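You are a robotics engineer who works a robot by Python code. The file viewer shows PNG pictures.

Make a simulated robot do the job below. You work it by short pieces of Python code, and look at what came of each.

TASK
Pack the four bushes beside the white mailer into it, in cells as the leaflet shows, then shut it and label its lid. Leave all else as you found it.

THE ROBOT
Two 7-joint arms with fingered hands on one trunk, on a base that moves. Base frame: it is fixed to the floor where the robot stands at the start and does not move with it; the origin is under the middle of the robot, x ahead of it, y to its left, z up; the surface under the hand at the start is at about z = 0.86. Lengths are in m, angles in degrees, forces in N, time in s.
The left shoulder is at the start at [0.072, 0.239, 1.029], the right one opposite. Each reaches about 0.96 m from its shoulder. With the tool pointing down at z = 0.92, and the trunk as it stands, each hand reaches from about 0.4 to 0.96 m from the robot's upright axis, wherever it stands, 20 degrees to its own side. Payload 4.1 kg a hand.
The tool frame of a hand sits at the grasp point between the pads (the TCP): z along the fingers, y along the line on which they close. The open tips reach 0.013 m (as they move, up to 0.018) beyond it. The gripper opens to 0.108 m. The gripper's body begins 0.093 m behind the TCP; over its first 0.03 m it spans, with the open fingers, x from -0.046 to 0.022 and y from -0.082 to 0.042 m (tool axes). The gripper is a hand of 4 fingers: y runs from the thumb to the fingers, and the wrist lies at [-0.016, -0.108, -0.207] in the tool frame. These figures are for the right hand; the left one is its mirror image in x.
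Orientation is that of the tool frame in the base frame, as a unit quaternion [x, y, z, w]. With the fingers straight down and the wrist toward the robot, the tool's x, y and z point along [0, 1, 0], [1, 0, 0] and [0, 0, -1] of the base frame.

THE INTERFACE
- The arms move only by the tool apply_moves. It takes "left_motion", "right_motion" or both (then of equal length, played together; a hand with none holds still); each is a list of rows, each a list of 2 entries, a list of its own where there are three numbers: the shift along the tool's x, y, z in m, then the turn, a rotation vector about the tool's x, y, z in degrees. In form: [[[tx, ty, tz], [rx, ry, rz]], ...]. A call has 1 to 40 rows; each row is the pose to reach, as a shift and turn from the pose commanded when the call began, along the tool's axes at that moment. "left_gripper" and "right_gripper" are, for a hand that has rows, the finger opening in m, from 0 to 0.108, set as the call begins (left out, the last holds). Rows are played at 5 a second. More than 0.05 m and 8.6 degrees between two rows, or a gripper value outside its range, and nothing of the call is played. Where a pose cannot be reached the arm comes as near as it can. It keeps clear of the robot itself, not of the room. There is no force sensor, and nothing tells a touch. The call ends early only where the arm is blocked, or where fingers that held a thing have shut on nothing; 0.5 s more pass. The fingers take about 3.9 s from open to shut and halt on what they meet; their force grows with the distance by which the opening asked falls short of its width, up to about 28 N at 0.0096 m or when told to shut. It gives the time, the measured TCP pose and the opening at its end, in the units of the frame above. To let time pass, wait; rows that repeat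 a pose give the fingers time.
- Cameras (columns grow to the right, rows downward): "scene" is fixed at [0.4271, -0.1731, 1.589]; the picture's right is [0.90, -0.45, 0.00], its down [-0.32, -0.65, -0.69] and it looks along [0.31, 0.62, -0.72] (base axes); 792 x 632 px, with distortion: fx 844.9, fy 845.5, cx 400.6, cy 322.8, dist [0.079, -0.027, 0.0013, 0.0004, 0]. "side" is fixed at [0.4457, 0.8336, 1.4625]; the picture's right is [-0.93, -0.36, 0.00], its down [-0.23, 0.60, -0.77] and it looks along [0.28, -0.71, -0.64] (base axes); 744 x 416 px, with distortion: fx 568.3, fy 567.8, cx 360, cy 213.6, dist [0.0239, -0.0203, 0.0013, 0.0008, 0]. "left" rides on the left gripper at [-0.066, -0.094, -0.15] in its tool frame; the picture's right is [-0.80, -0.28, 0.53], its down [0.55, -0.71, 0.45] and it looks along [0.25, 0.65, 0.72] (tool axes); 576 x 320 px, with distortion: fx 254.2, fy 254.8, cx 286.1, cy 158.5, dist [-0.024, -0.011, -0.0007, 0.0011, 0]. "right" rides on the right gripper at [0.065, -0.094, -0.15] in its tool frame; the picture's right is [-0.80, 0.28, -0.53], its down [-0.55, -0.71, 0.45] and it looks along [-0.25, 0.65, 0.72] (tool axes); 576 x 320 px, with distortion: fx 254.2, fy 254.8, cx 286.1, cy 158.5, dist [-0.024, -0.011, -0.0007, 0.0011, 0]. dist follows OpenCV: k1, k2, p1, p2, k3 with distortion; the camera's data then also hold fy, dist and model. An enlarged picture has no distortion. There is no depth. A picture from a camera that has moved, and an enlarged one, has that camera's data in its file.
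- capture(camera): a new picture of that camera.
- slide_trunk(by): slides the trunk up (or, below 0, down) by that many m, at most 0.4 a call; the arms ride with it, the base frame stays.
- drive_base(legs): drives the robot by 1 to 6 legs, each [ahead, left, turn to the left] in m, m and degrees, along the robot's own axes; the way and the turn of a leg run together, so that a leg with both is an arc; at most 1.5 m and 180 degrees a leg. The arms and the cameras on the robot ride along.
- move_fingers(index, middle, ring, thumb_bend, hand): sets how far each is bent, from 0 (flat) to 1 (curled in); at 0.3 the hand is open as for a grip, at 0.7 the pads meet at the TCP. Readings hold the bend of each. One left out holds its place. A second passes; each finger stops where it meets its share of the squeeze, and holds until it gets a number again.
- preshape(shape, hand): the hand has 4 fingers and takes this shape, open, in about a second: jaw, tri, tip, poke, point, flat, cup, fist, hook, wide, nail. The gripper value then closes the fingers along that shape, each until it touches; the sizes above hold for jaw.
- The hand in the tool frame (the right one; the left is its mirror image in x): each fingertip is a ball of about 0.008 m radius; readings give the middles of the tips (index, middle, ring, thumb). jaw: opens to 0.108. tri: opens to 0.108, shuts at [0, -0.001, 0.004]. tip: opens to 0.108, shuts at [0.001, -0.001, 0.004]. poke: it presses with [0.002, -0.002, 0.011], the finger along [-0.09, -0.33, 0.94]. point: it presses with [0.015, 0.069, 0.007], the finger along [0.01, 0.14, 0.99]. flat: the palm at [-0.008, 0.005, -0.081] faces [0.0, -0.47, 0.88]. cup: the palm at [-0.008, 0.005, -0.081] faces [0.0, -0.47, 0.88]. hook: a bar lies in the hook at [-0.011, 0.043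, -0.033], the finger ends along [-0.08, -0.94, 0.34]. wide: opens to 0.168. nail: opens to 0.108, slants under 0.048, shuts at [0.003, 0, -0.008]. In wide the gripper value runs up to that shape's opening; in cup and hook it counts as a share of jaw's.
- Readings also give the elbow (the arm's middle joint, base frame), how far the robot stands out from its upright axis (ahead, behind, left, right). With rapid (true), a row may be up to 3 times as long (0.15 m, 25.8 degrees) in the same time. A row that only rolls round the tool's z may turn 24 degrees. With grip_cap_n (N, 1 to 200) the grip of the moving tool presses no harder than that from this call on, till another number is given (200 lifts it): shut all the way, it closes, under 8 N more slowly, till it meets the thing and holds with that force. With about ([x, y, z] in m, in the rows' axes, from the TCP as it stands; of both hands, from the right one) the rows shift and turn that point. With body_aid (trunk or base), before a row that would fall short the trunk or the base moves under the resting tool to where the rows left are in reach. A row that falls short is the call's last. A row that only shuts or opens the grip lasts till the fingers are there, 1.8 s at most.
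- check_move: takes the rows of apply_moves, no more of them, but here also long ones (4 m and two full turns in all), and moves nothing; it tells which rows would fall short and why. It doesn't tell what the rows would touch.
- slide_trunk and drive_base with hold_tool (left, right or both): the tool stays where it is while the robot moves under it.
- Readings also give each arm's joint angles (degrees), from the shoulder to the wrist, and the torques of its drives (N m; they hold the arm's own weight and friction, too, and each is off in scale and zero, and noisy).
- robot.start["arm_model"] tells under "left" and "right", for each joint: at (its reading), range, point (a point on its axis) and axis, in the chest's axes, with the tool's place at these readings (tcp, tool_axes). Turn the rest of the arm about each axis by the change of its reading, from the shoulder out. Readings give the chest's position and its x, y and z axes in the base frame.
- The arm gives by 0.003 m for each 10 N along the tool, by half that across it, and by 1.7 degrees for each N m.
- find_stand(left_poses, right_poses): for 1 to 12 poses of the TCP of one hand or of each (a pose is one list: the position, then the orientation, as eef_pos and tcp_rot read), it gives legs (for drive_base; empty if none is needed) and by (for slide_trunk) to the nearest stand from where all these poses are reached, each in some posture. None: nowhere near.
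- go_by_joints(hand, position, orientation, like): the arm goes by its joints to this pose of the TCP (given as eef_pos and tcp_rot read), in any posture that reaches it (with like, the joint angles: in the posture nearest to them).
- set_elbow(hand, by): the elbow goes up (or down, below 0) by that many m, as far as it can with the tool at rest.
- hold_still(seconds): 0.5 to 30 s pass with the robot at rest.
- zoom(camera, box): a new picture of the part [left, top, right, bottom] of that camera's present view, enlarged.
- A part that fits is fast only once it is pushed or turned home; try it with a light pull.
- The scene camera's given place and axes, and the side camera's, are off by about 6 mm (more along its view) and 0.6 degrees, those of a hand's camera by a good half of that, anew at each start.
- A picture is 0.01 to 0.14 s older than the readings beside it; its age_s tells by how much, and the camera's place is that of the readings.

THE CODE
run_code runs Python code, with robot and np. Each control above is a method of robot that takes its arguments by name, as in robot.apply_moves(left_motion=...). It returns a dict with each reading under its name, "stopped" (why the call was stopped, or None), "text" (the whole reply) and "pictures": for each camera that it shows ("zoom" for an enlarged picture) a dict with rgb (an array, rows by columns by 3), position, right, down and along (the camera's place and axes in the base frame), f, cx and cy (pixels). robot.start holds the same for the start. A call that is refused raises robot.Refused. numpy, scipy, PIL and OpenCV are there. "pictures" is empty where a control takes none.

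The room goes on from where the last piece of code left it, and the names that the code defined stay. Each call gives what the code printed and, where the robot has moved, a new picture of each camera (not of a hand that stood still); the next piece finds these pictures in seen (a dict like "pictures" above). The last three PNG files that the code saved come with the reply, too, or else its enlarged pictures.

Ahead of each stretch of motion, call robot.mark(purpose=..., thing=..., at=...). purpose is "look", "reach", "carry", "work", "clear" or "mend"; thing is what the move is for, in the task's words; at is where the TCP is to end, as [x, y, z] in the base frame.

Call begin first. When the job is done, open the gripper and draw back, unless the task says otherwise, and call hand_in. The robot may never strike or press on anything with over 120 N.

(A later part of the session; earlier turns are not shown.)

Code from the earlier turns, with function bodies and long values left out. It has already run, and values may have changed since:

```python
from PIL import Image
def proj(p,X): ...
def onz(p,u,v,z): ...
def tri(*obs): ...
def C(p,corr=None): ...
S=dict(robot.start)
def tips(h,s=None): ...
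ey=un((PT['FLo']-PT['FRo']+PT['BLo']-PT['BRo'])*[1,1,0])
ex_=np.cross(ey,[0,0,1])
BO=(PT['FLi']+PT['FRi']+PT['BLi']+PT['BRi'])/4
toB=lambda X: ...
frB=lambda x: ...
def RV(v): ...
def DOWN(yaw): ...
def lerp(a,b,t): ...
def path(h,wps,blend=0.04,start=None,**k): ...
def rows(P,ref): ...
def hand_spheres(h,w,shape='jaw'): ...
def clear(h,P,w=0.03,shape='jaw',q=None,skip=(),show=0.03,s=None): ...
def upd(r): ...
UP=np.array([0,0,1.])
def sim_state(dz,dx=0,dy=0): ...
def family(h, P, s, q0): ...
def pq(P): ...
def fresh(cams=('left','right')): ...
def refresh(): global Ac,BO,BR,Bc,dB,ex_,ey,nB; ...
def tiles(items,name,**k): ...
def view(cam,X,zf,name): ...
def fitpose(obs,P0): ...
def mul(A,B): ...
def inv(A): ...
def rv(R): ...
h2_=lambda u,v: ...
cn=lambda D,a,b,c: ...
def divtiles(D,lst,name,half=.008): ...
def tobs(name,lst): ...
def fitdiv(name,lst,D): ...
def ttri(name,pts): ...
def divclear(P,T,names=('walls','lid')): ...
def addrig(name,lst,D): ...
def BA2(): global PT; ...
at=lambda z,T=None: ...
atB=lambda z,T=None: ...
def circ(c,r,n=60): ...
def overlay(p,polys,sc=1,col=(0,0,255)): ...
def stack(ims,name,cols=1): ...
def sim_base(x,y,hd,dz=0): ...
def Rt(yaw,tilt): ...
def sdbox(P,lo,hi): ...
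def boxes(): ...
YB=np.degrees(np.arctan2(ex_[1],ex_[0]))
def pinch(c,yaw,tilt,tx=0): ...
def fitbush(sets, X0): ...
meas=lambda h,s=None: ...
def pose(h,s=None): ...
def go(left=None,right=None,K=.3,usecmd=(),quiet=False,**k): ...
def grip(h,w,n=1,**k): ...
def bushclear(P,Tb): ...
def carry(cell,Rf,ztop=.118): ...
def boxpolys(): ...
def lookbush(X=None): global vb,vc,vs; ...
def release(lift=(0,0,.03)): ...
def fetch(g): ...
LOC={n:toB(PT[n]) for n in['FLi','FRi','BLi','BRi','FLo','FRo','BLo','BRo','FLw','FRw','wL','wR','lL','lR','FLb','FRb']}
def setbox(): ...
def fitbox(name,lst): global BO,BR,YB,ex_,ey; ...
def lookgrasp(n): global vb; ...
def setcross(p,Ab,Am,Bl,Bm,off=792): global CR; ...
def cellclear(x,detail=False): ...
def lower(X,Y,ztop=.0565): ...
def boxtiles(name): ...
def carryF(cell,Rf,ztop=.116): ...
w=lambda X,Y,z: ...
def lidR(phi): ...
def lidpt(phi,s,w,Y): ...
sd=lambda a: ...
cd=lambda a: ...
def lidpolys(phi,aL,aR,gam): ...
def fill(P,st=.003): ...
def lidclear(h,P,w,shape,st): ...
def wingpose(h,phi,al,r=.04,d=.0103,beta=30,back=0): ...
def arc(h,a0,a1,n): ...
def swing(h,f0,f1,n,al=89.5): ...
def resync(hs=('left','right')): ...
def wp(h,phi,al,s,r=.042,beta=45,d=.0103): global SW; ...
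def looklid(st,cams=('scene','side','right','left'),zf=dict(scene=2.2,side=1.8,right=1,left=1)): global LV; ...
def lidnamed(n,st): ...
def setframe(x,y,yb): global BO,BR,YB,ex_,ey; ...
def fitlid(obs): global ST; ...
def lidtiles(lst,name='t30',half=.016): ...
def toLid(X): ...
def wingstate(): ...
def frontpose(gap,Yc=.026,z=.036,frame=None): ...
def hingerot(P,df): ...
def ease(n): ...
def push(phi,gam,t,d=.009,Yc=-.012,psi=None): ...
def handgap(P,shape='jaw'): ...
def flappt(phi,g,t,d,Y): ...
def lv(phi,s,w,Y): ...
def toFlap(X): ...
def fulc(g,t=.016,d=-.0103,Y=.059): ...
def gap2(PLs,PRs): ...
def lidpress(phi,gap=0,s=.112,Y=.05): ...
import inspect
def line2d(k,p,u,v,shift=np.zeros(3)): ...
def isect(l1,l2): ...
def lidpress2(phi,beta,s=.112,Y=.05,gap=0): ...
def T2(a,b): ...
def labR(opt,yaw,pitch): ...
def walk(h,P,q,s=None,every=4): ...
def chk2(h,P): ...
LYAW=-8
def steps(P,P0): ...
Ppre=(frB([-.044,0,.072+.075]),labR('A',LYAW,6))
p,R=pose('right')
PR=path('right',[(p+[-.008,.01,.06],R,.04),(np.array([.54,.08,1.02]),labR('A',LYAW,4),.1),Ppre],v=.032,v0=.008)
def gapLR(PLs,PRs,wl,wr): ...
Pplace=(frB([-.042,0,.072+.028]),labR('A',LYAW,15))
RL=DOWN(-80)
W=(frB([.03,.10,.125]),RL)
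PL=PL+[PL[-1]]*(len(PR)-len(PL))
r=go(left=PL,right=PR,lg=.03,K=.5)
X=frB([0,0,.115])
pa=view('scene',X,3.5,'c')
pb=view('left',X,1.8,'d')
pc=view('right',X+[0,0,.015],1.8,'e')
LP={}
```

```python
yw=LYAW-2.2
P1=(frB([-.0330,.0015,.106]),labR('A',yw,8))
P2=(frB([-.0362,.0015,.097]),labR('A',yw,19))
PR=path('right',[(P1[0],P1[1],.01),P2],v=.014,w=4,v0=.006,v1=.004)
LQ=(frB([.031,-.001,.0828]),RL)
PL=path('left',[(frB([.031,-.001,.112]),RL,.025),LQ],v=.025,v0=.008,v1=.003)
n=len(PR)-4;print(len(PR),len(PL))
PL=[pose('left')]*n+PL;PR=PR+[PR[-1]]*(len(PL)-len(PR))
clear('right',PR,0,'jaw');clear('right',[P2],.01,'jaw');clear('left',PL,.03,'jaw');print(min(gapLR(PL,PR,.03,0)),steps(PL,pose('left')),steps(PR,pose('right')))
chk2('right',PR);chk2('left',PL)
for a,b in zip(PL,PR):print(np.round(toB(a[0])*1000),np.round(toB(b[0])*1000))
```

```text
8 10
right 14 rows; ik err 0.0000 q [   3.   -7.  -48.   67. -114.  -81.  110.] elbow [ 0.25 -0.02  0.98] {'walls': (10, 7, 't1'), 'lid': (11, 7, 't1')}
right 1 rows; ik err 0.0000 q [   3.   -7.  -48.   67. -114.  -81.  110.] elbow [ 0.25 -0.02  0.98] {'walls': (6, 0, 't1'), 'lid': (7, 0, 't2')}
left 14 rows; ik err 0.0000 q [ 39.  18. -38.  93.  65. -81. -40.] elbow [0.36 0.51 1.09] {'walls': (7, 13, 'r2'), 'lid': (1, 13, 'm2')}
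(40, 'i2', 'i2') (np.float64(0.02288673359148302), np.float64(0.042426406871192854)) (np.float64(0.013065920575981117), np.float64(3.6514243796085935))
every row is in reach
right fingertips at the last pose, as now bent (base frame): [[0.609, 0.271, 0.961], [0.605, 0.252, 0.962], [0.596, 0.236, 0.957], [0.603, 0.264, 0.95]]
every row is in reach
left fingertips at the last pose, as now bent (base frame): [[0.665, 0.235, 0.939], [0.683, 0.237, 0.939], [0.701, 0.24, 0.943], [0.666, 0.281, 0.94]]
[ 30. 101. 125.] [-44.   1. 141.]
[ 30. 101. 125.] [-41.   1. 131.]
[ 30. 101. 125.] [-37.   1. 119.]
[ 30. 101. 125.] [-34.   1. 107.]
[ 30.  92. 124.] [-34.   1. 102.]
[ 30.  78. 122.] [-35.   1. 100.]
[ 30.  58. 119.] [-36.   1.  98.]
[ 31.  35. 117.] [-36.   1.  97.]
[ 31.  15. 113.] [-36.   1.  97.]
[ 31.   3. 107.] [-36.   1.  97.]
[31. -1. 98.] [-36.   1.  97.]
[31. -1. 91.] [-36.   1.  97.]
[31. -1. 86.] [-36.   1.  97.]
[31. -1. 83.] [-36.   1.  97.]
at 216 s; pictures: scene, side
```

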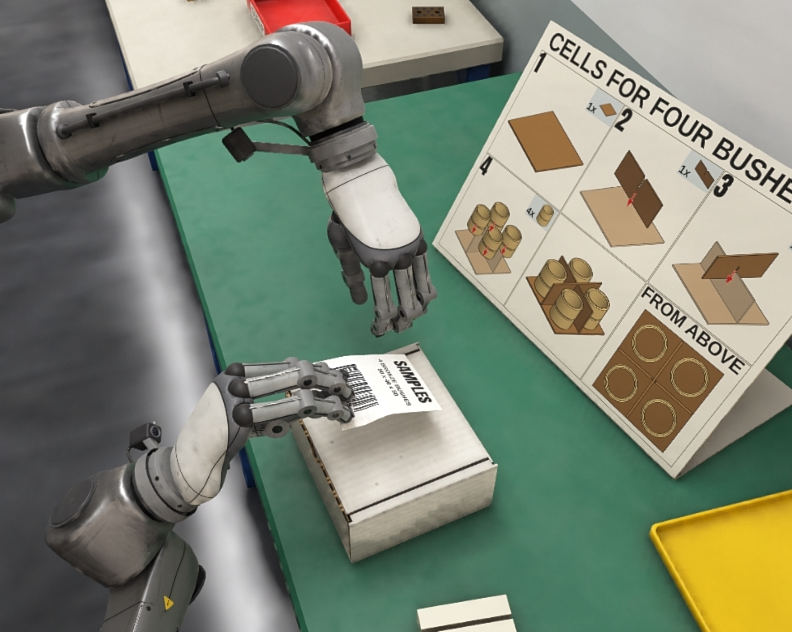

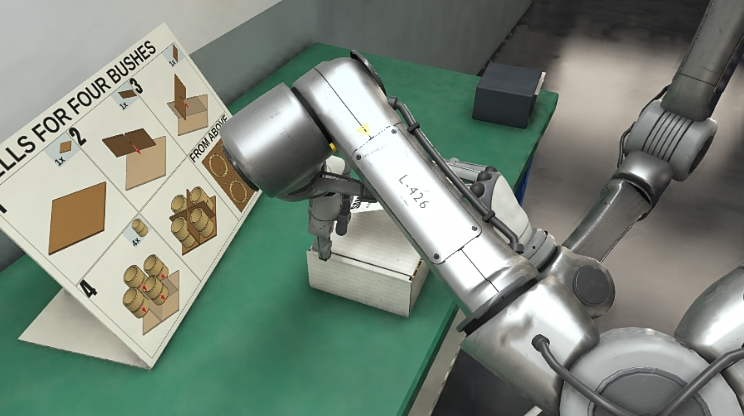

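```python
robot.mark(purpose='carry',thing='label',at=P2[0].tolist())
r=go(left=PL[:11],right=PR[:11])
print(r['stopped'],S['right_bend'])
fresh()
X=frB([0,0,.08])
pa=view('scene',X,3.5,'c');pb=view('left',X,1.8,'d');pc=view('right',X+[-.02,0,0],2.2,'e')
```

```text
left [0.6679 0.2591 0.9566] err [-0.6  0.2 -1.2] [-0.01  0.11  0.33] w 0.0309 q [39.5, 18.5, -38.0, 95.8, 64.8, -81.8, -37.8] 
   tips [[-0.0081, 0.0228, 0.0037], [0.0102, 0.0231, 0.0037], [0.0281, 0.0226, 0.0], [0.001, -0.0243, 0.0035]] tq [22.66, 0.54, 6.66, 6.55, -0.07, 0.77, -0.02]
right [0.6013 0.2605 0.9573] err [-0.1 -2.5  0.3] [-0.03 -0.05  0.32] w 0.0 q [10.1, -1.3, -59.6, 68.1, -100.8, -90.2, 106.9] 
   tips [[0.009, 0.0054, 0.0044], [-0.0096, 0.0069, 0.003], [-0.0284, -0.0013, -0.0005], [0.0011, -0.0062, 0.0034]] tq [11.52, -5.8, 1.33, 6.5, -1.06, -0.47, 0.09]
None [0.7, 0.7, 0.72, 0.71]
at 219 s; pictures: scene, right, left, side, c.png, d.png, e.png
```

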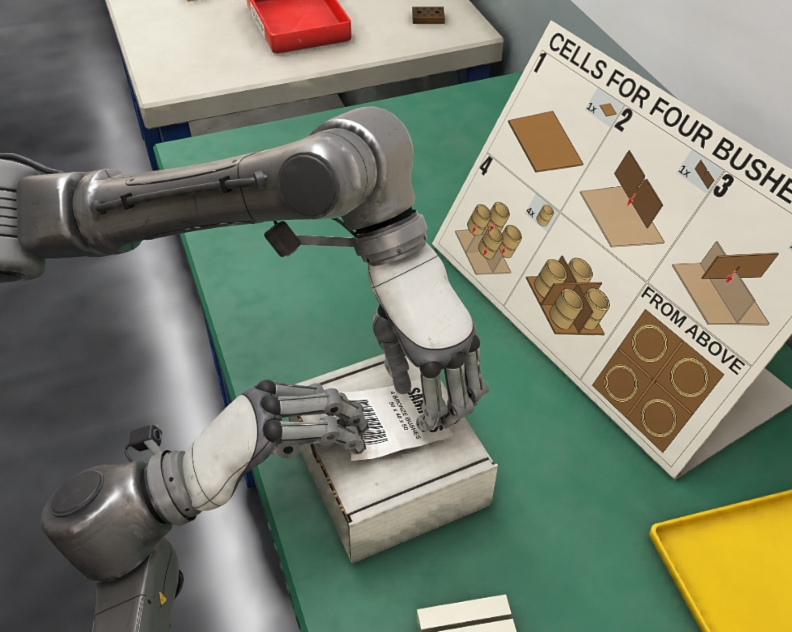

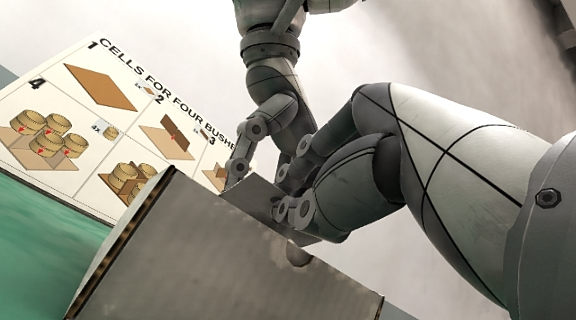

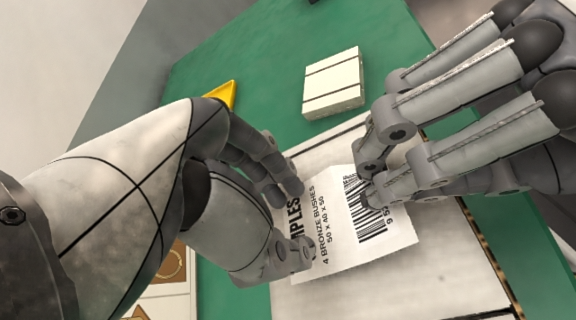

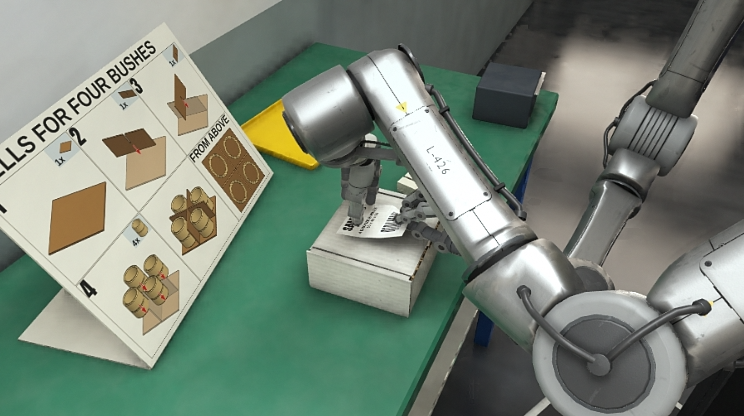

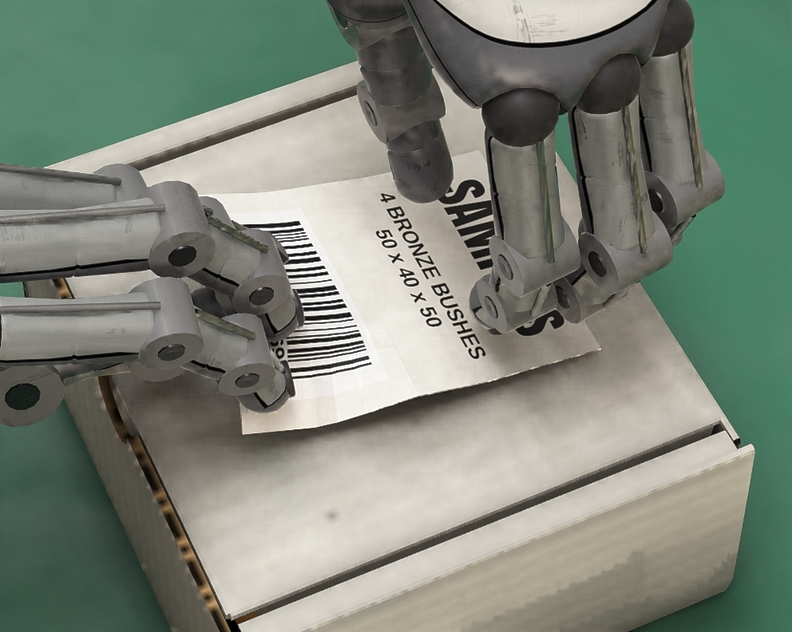

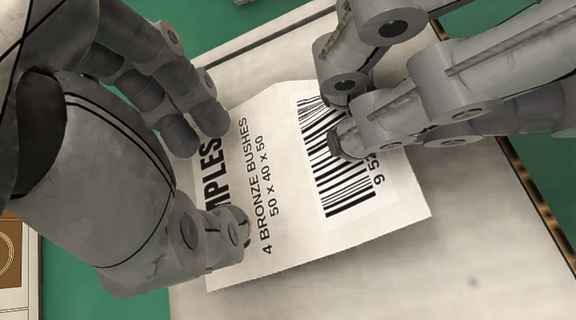

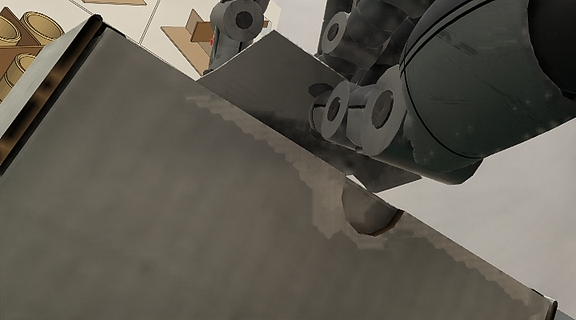

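```python
fl=toB(onz(C(pa),481,150,.932));fr=toB(onz(C(pa),601,349,.932));print(np.round(fl*1000,1),np.round(fr*1000,1),np.round(toB(tri((C(pa),481,150),(C(pb),208,292))[0])*1000,1))
if abs(fl[0]-.051)<.006 and abs(fr[0]-.051)<.006 and abs(fl[1]+fr[1])<.012:
    LQ=(frB([.031,(fl[1]+fr[1])/2-.0005,.0828]),RL)
    PL=path('left',[LQ],v=.008,v0=.005,v1=.002)
    robot.mark(purpose='work',thing='label',at=LQ[0].tolist())
    r=go(left=PL);fresh()
    pa=view('scene',X,3.5,'c');pb=view('left',X,1.8,'d');pc=view('side',X,5,'e')
```

```text
[52.3 37.1 72. ] [ 51.6 -38.7  72. ] [51.7 36.5 72.5]
left [0.668  0.2567 0.9451] err [-0.5 -1.9  2.3] [0.1  0.12 0.33] w 0.0299 q [39.0, 18.2, -38.7, 94.5, 64.3, -80.8, -38.7] 
   tips [[-0.0081, 0.0228, 0.0037], [0.0102, 0.0231, 0.0037], [0.0281, 0.0226, 0.0], [0.001, -0.0243, 0.0035]] tq [20.09, 1.25, 4.31, 4.24, -0.48, 0.61, -0.18]
at 220 s; pictures: scene, left, side, c.png, d.png, e.png
```

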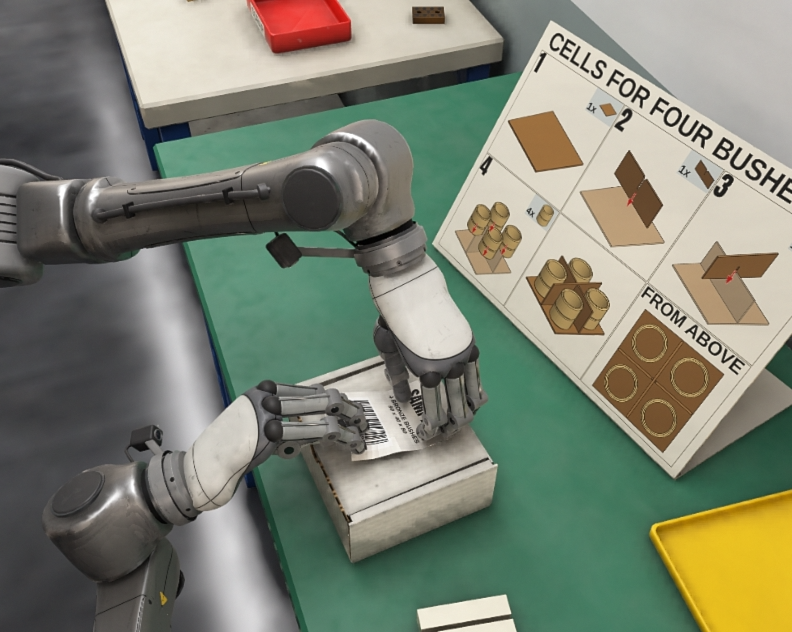

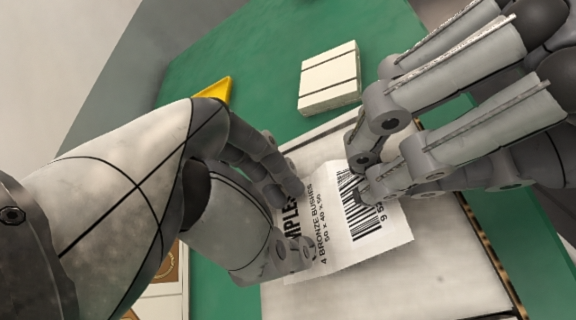

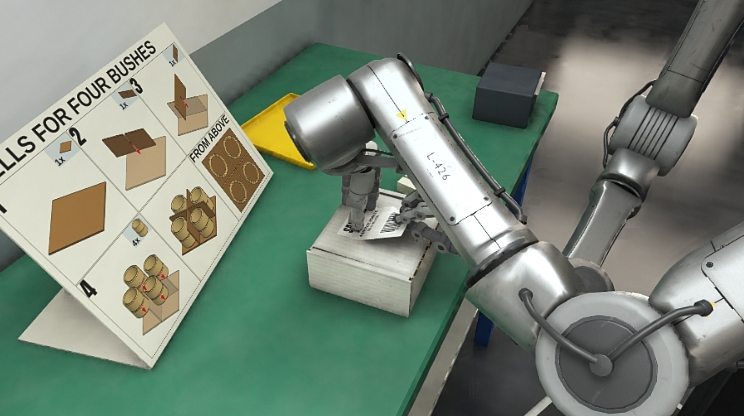

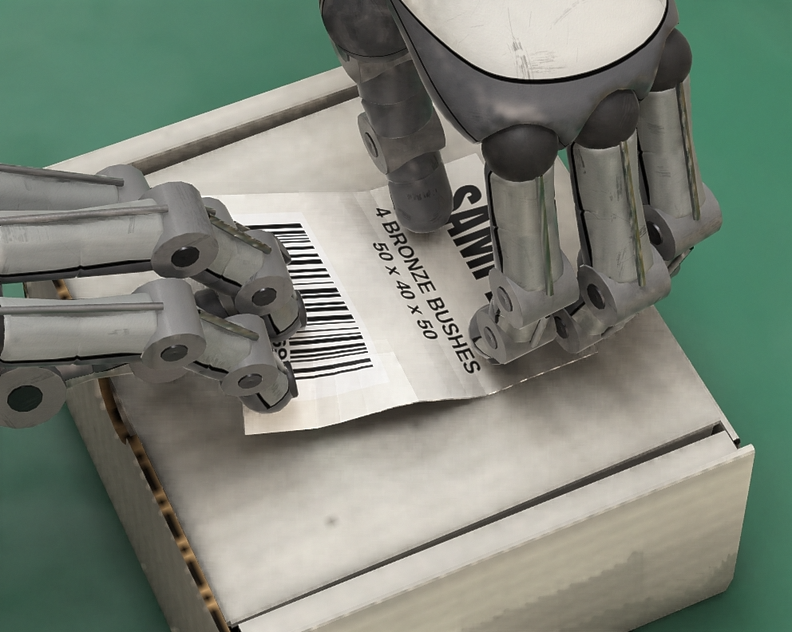

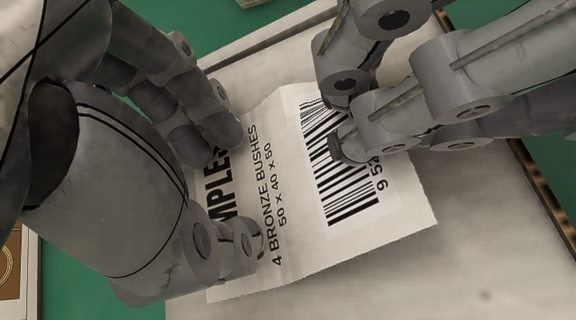

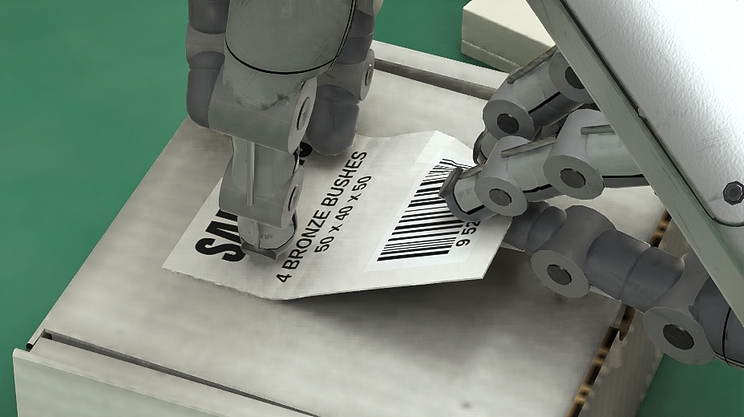

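```python
p,R=pose('right')
PR=[(p-ex_*b+UP*u-ey*s,R) for b,u,s in [(0,.001,0),(0,.0025,0),(.002,.0035,0),(.008,.004,0),(.018,.005,0),(.032,.007,.003),(.046,.010,.010),(.056,.013,.02)]]
clear('right',PR[2:],.014,'jaw')
t=robot.check_move(right_motion=rows(PR,pose('right')))['text'];print(t[:200])
if t.startswith('every'):
    robot.mark(purpose='clear',thing='label',at=PR[-1][0].tolist())
    r=go(right=PR,rg=.014);print(r['stopped']);fresh()
    pa=view('scene',X,3.5,'c');pb=view('left',X,1.8,'d');pc=view('side',X,5,'e')
```

```text
right 6 rows; ik err 0.0000 q [   4.    1.  -63.   76. -104.  -93.  102.] elbow [ 0.27 -0.06  0.98] {'walls': (8, 1, 't1'), 'lid': (8, 0, 't2')}
every row is in reach
right fingertips at the last pose, as now bent (base frame): [[0.552, 0.252, 0.974], [0.548, 0.234, 0.975], [0.539, 0.217, 0.97], [0.546, 0.245, 0.963]]
right [0.544  0.2425 0.9696] err [-0.9 -1.1 -0.5] [-0.02 -0.04  0.22] w 0.0152 q [4.2, 1.0, -63.6, 76.4, -103.9, -92.6, 102.6] 
   tips [[0.0091, 0.0138, 0.004], [-0.0101, 0.0147, 0.0042], [-0.0281, 0.0148, 0.0001], [0.0, -0.0151, 0.0029]] tq [8.49, -6.47, 1.14, 6.68, -1.19, -0.44, 0.07]
None
at 223 s; pictures: scene, right, side, c.png, d.png, e.png
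```

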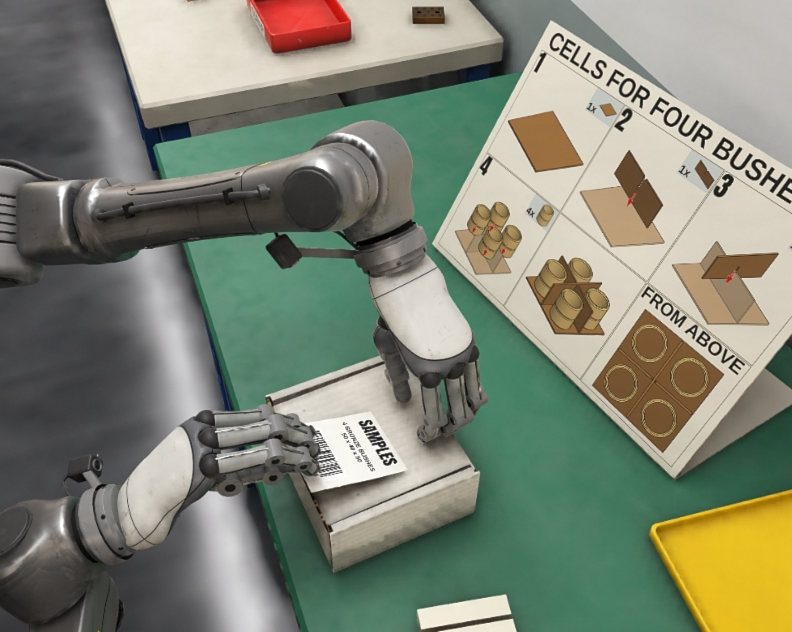

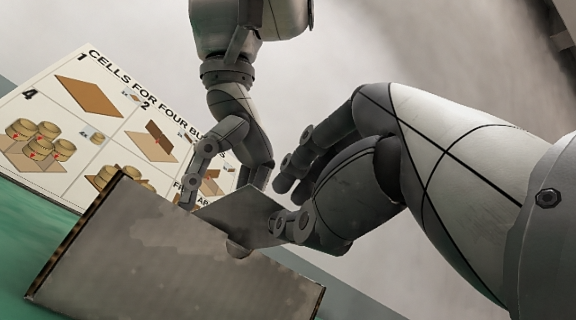

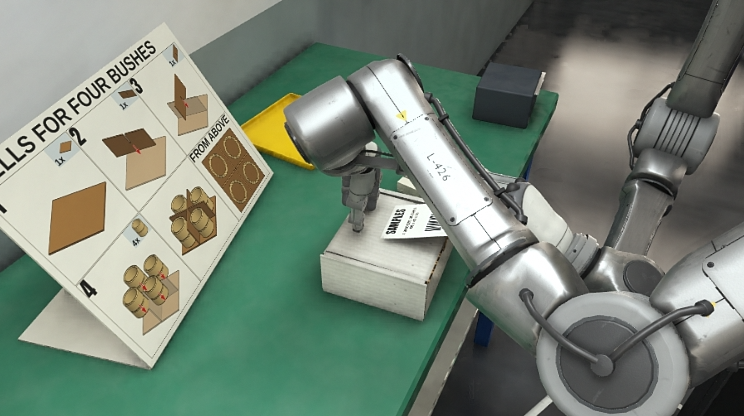

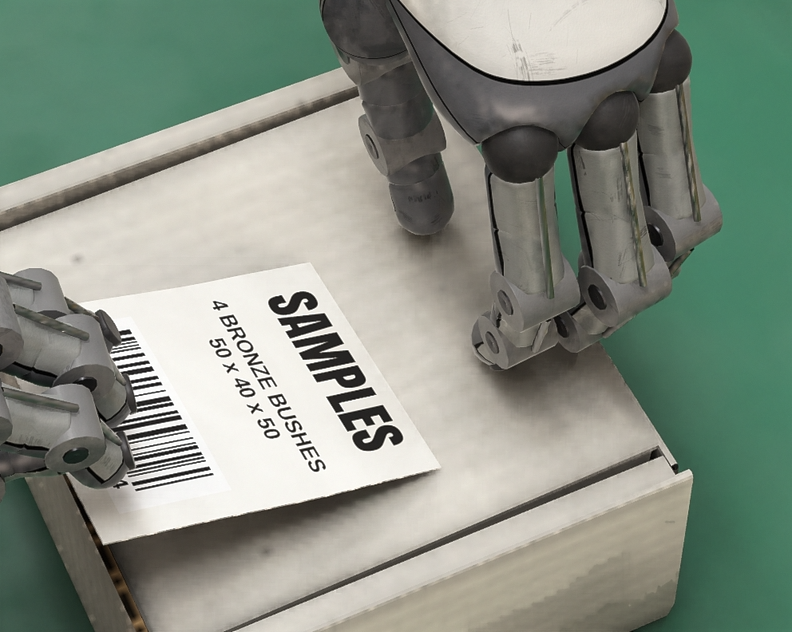

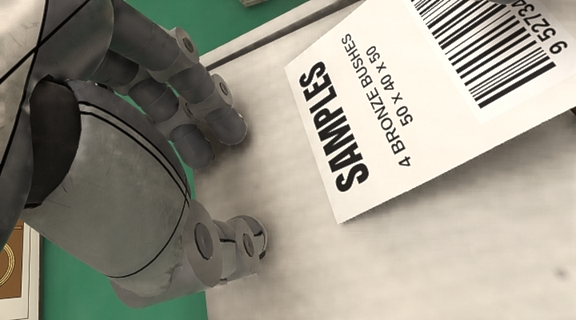

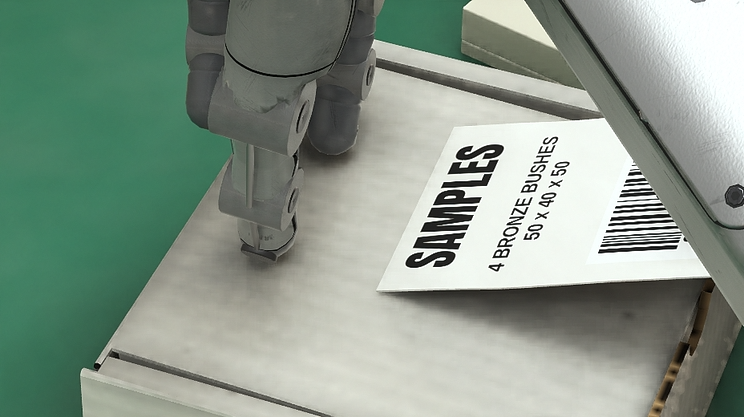

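```python
print('farL',[np.round(v*1000,1) for v in (lambda t:(toB(t[0]),t[1]))(tri((C(pa),309,262),(C(pb),339,224),(C(pc),377,291)))])
print('farR',[np.round(v*1000,1) for v in (lambda t:(toB(t[0]),t[1]))(tri((C(pa),440,468),(C(pb),285,67),(C(pc),455,126)))])
pd=view('right',frB([-.08,-.02,.095]),3,'e')
print([np.round(toB(t)*1000,1) for t in tips('right')]);print([np.round(toB(t)*1000,1) for t in tips('left')])
BO_old=BO.copy();YB_old=YB
setframe(BO[0]-.017,BO[1],YB);setbox()
lidtiles([('scene','BRo'),('scene','lR'),('scene','FRo'),('scene','FLo'),('side','BLo'),('side','FLo'),('side','lL'),('scene','lL')],'t34')
pe=view('scene',frB([-.06,-.02,.095]),5,'d')
```

```text
farL [array([-8.3, 22.1, 70.3]), array([0.3, 0.3, 0.1])]
farR [array([ -3.9, -53.9,  70.4]), array([0.1, 0.4, 0.2])]
[array([-82.9, -11.8, 121.7]), array([-85.3, -30.9, 122.5]), array([-91.8, -48.1, 123.9]), array([-94.6, -19.3,  94.7])]
[array([ 26.3, -26.2,  79.8]), array([ 44.4, -21.9,  78.6]), array([ 62.9, -18.4,  83.5]), array([27.9, 21.8, 79.7])]
at 223 s; pictures: e.png, t34.png, d.png
```

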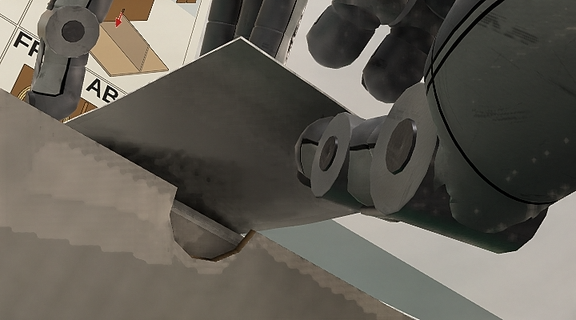

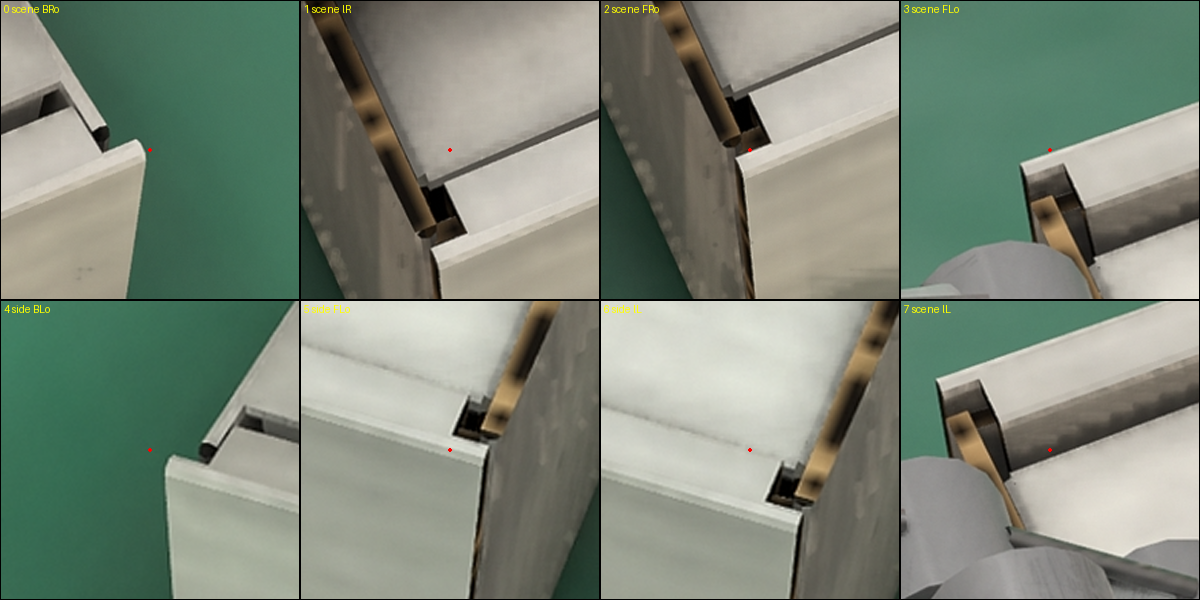

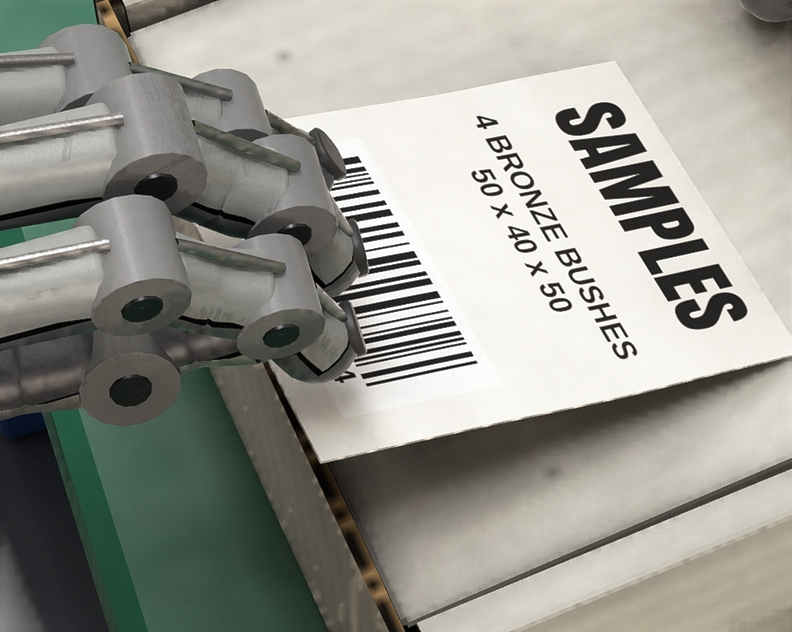

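```python
fitlid(tobs('t34',[('BRo',(138,152)),('lR',(424,181)),('FRo',(739,163)),('FLo',(1023,166)),('lL',(1012,476)),('BLo',(172,465)),('FLo',(486,452)),('lL',(797,472))]))
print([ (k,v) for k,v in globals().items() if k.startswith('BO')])
FLp=tri((C(pa),309,262),(C(pb),339,224),(C(pc),377,291))[0];FRp=tri((C(pa),440,468),(C(pb),285,67),(C(pc),455,126))[0]
print(np.round(toB(FLp)*1000,1),np.round(toB(FRp)*1000,1),np.round(toB(pose('right')[0])*1000,1),np.round(toB(pose('left')[0])*1000,1))
p0=dict(robot.start['pictures']['scene']);p0['cam']='scene'
Image.fromarray(p0['rgb'][280:600,240:560]).resize((960,960),Image.LANCZOS).save('c.png')
print([np.round((np.array(proj(C(p0),frB(LOC[k])))-[240,280])*3) for k in('FRo','FLo','BRo')])
print(S['left_joint torques'],S['left_fingertips'])
```

```text
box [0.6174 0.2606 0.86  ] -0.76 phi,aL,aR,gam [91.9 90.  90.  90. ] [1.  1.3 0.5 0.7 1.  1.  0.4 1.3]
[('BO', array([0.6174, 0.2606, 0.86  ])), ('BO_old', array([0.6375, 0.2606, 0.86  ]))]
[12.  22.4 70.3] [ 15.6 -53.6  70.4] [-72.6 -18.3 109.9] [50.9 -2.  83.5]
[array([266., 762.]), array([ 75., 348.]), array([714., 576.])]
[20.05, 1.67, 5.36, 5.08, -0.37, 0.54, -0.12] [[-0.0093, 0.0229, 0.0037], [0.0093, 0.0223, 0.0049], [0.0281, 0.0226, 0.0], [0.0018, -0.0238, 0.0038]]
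at 223 s; pictures: c.png
```

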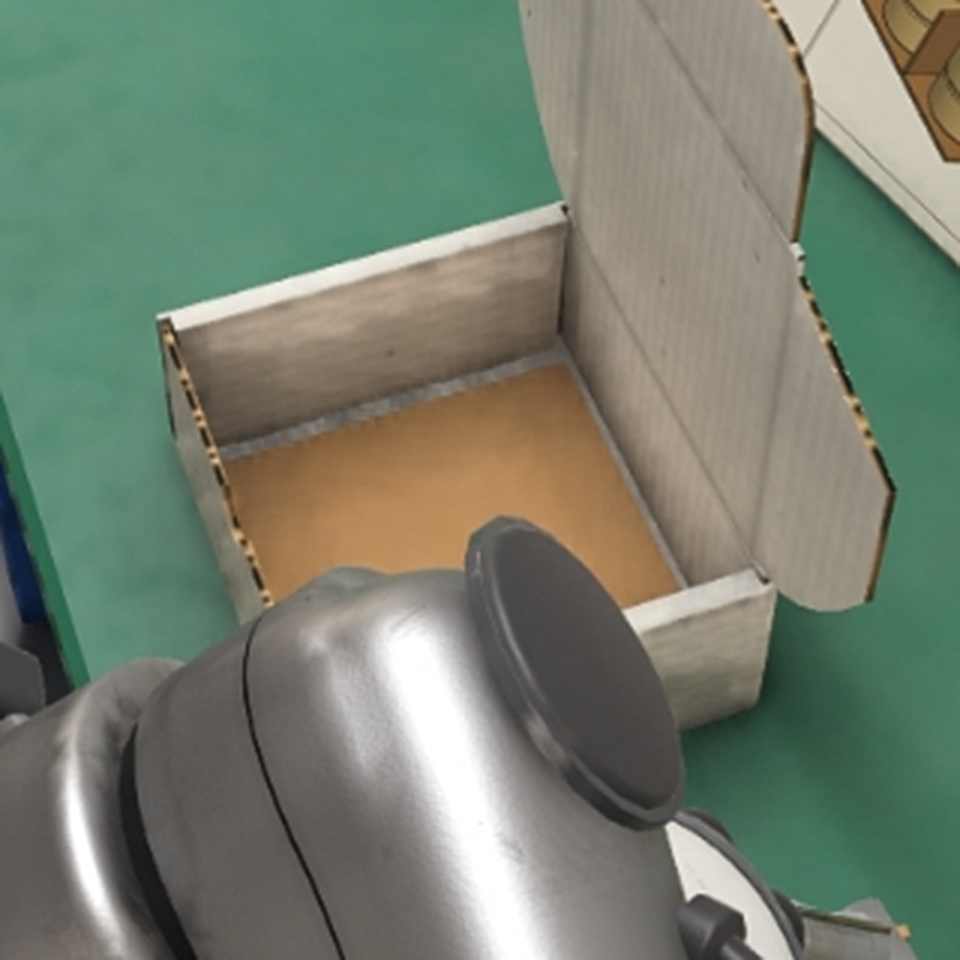

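```python
PL=path('left',[(frB([.051,-.002,.10]),RL,.01),(frB([.045,0,.128]),RL)],v=.014,v0=.005,v1=.005)
PR=[pose('right')]*len(PL);print(len(PL))
robot.mark(purpose='mend',thing='label',at=pose('right')[0].tolist())
r=go(left=PL,right=PR,rg=0,grip_cap_n=6,K=.2);print(r['stopped']);fresh()
X=frB([0,0,.08])
pa=view('scene',X,3.5,'c');pd=view('right',frB([-.06,-.02,.095]),3,'e')
```

```text
6
left [0.6624 0.2602 0.9873] err [-0.   0.2 -0.7] [-0.11 -0.01 -0.24] w 0.0304 q [40.7, 19.8, -36.9, 99.7, 66.6, -84.5, -34.9] 
   tips [[-0.0079, 0.0213, 0.0036], [0.0106, 0.0231, 0.0038], [0.0281, 0.0226, 0.0], [0.0006, -0.0223, 0.0031]] tq [23.33, 0.75, 6.61, 5.62, -0.07, 0.78, 0.0]
right [0.5444 0.2424 0.9699] err [-0.2 -0.9 -0. ] [-0.01 -0.03  0.16] w 0.0044 q [4.2, 1.0, -63.6, 76.5, -104.0, -92.6, 102.5] 
   tips [[0.0088, 0.0033, 0.0031], [-0.0095, 0.0046, 0.0035], [-0.0282, 0.0006, 0.0003], [0.0012, -0.0097, 0.002]] tq [7.99, -5.85, 0.77, 6.7, -1.07, -0.35, 0.07]
None
at 225 s; pictures: scene, right, left, side, c.png, e.png
```

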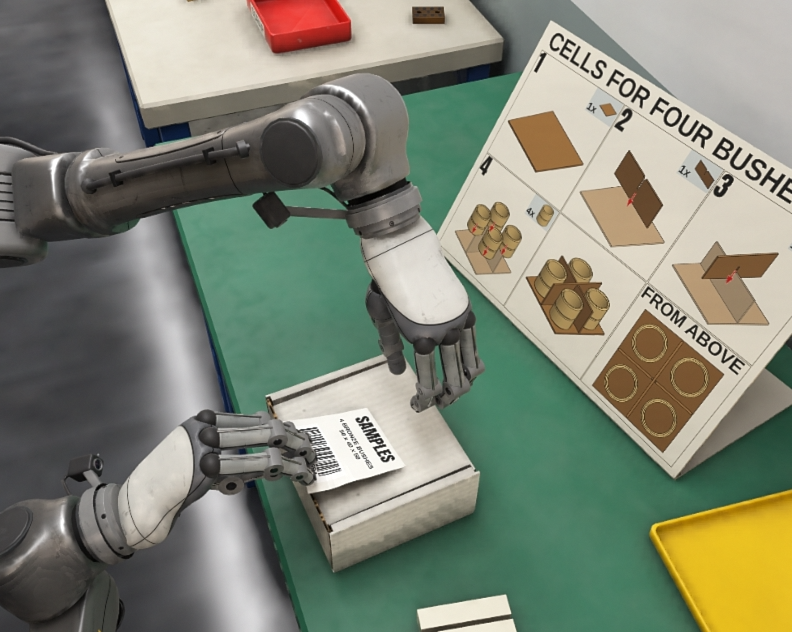

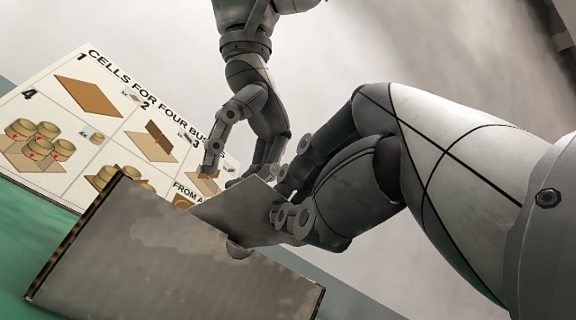

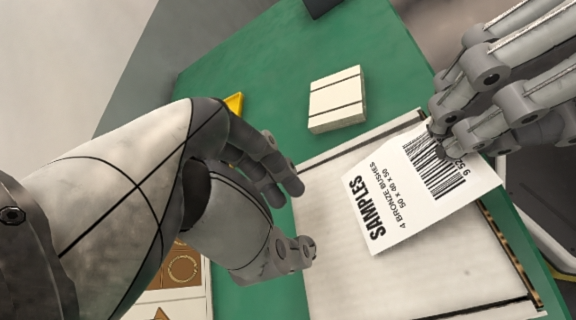

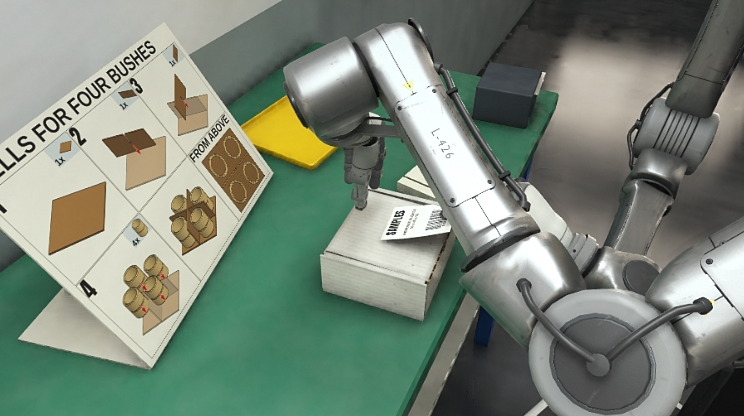

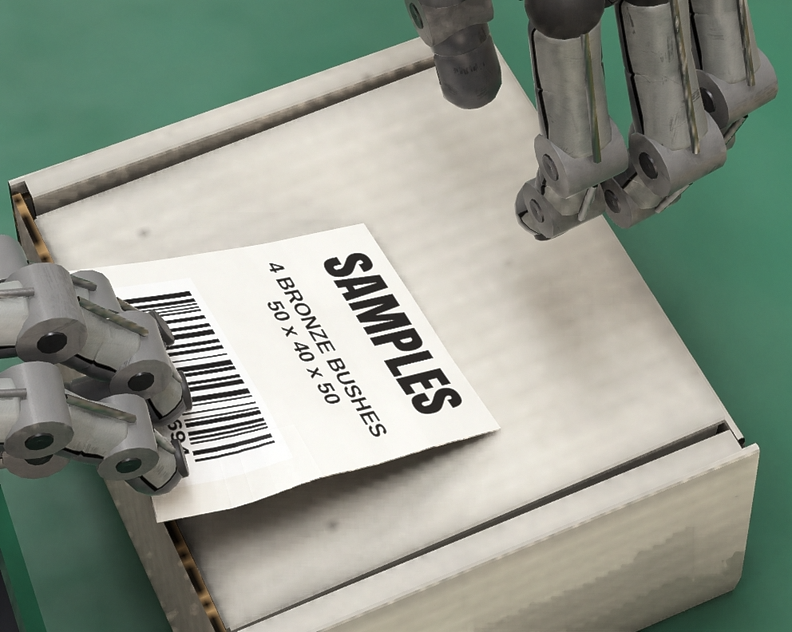

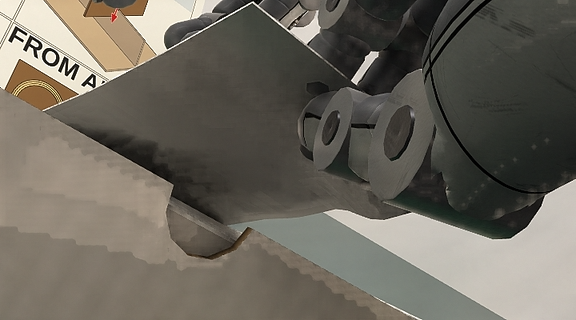

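```python
fl=toB(onz(C(pa),363,223,.9303));fr=toB(onz(C(pa),500,428,.9303));print(np.round(fl*1000,1),np.round(fr*1000,1))
dy=np.degrees(np.arctan2(fr[0]-fl[0],fl[1]-fr[1]));print(dy)
yw2=yw-dy
p,R=pose('right')
H1=(frB([-.038,.0005,.124]),labR('A',yw2,11))
PR=path('right',[(p+UP*.018+ex_*.002,labR('A',yw-dy*.3,13),.012),H1],v=.014,w=4,v0=.006,v1=.004);print(len(PR))
print(min(gapLR([pose('left')]*len(PR),PR,.03,0)))
t=robot.check_move(right_motion=rows(PR,pose('right')))['text'];print(t[:60])
if t.startswith('every'):
    robot.mark(purpose='mend',thing='label',at=H1[0].tolist())
    r=go(right=PR);print(r['stopped']);fresh()
    X=frB([0,0,.09])
    pa=view('scene',X,3.5,'c');pb=view('left',X,1.8,'d');pc=view('side',X,5,'e')
```

```text
[11.1 28.1 70.3] [ 16.2 -48.9  70.3]
3.773406267171539
6
(57, 'i2', 't2')
every row is in reach
right fingertips at the last pose, as 
right [0.5805 0.2619 0.9826] err [ 1.1  0.2 -1.4] [-0.01  0.16 -0.16] w 0.0032 q [12.9, -2.3, -63.5, 65.1, -103.7, -99.8, 104.8] 
   tips [[0.0088, 0.0033, 0.0031], [-0.0109, 0.004, 0.004], [-0.0278, -0.0001, 0.0004], [0.0012, -0.0097, 0.002]] tq [10.97, -5.95, 1.79, 6.47, -0.84, -0.31, -0.03]
None
at 227 s; pictures: scene, right, side, c.png, d.png, e.png
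```

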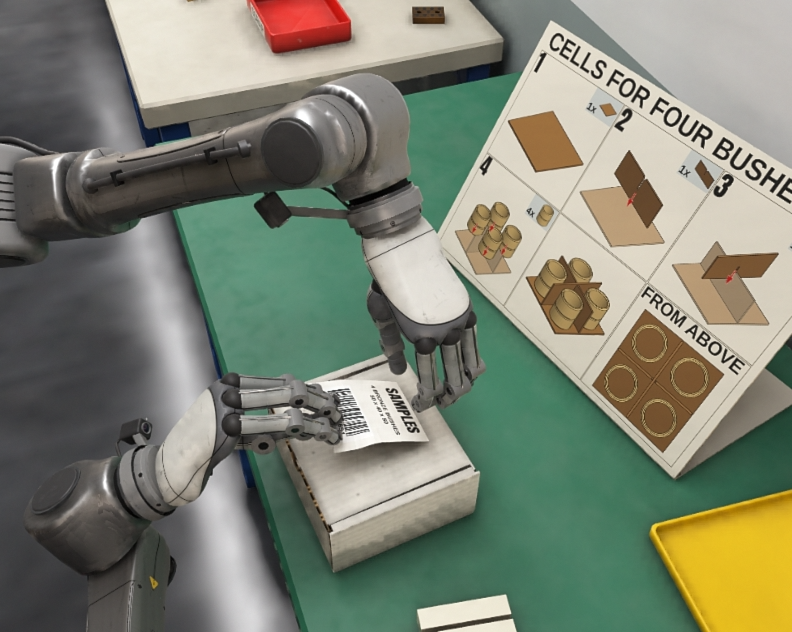

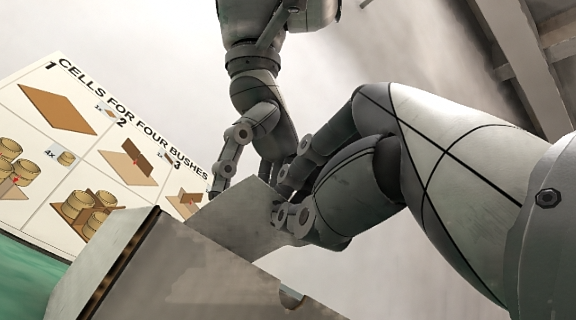

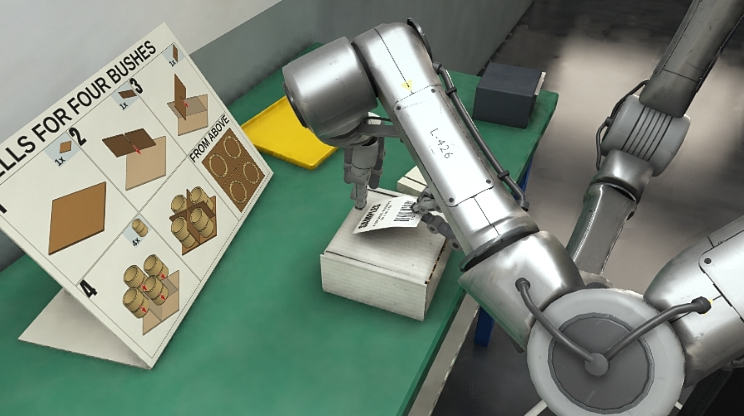

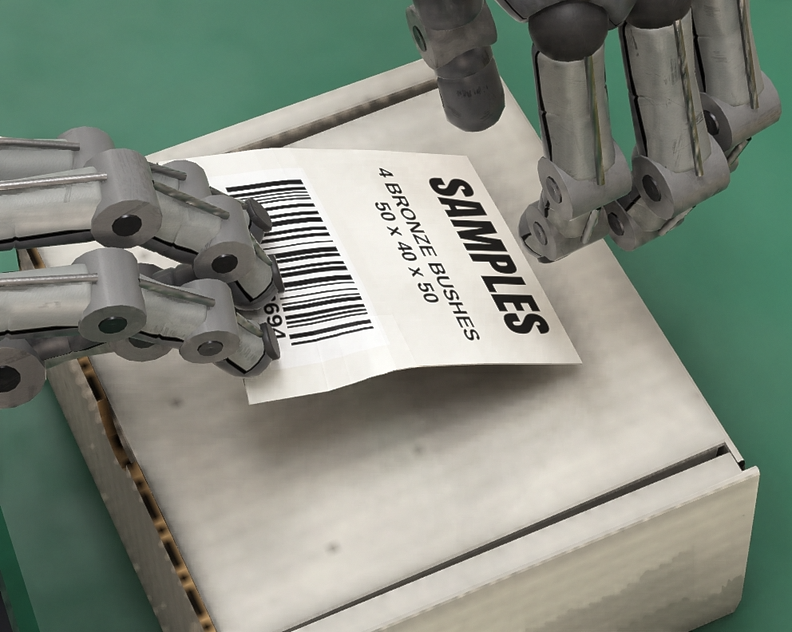

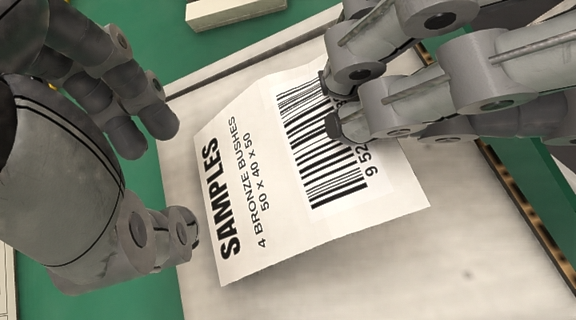

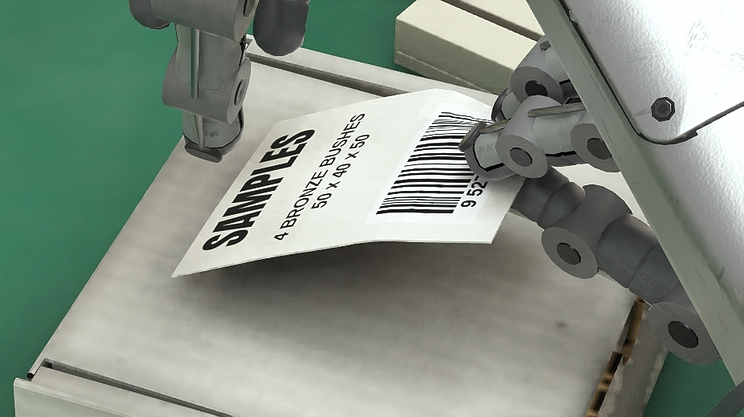

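```python
FLp=tri((C(pa),468,156),(C(pb),222,287),(C(pc),172,276));FRp=tri((C(pa),582,363),(C(pb),194,136),(C(pc),277,121));NL=tri((C(pb),429,207),(C(pc),492,243))
for t in(FLp,FRp,NL):print(np.round(toB(t[0])*1000,1),np.round(t[1]*1000,1))
print(np.round(toB(pose('right')[0])*1000,1),[np.round(toB(t)*1000,1) for t in tips('right')])
def lidz(X):return .072-(.072-X)*np.tan(np.radians(1.9))
def thumbpose(Xc,Yc,zc,pitch,ty=-.0097,yaw=None):
    R=labR('A',yw2 if yaw is None else yaw,pitch);return frB([Xc,Yc,zc])-R@[.001,ty,.0025],R
for tiltY in (0,6):
    RL2=RV(-ey*-tiltY)@RL
    LQ=(frB([.022,0,.082]),RL2);print([np.round(toB(LQ[0]+RL2@np.array(t))*1000,1) for t in S['left_fingertips']])
    clear('left',[LQ],.03,'jaw')
    for pit,w,ty in((25,0.002,-.0097),(45,.016,-.016),(60,.016,-.016),(75,.016,-.016)):
        Pq=thumbpose(-.039,0,.084,pit,ty);print(pit,gapLR([LQ],[Pq],.03,w));
        if tiltY==0:clear('right',[Pq],w,'jaw')
```

```text
[47.8 37.9 80. ] [0.4 0.7 0.6]
[ 45.6 -38.1  78.6] [0.2 0.4 0.3]
[-41.8  39.1 123.1] [0.9 0.9]
[-37.7   0.6 123.6] [array([-32.1,   8.3, 126.2]), array([-35.6, -11.1, 126.7]), array([-43.7, -26.6, 123.4]), array([-37.3,   1.7, 113.7])]
[array([ 18.2, -22.4,  78.4]), array([ 36.7, -20.7,  78.2]), array([ 53.8, -17. ,  82. ]), array([18.4, 22. , 78.9])]
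left 1 rows; ik err 0.0000 q [ 36.  20. -39. 100.  64. -81. -37.] elbow [0.34 0.52 1.08] {'walls': (12, 0, 'r2'), 'lid': (1, 0, 'm2')}
25 [(33, 'i2', 't1')]
right 1 rows; ik err 0.0000 q [  9.  -3. -62.  70. -95. -94. 102.] elbow [ 0.29 -0.02  0.99] {'walls': (9, 0, 't1'), 'lid': (9, 0, 't2')}
45 [(18, 'm1', 'i0')]
right 1 rows; ik err 0.0000 q [  4.  -6. -56.  84. -82. -86.  88.] elbow [ 0.26 -0.01  0.98] {'walls': (18, 0, 't1'), 'lid': (8, 0, 't2')}
60 [(9, 'm1', 'i1')]
right 1 rows; ik err 0.0000 q [  2. -11. -50.  91. -71. -84.  76.] elbow [0.24 0.01 0.99] {'walls': (23, 0, 't2'), 'lid': (9, 0, 't2')}
75 [(-6, 'm0', 'i0')]
right 1 rows; ik err 0.0001 q [  3. -16. -43.  96. -59. -87.  64.] elbow [0.24 0.04 1.  ] {'walls': (25, 0, 't2'), 'lid': (9, 0, 't2')}
[array([ 17.9, -22.4,  78.8]), array([ 36.3, -20.7,  76.7]), array([ 53.7, -17. ,  78.7]), array([18.1, 22. , 79.3])]
left 1 rows; ik err 0.0000 q [ 38.  19. -39.  95.  68. -84. -36.] elbow [0.35 0.51 1.09] {'walls': (11, 0, 'r2'), 'lid': (-1, 0, 'm2')}
25 [(35, 'i2', 't1')]
45 [(22, 'm1', 'i0')]
60 [(12, 'm1', 'i1')]
75 [(-1, 'm0', 'i0')]
at 227 s; pictures: none, as the robot has not moved
```

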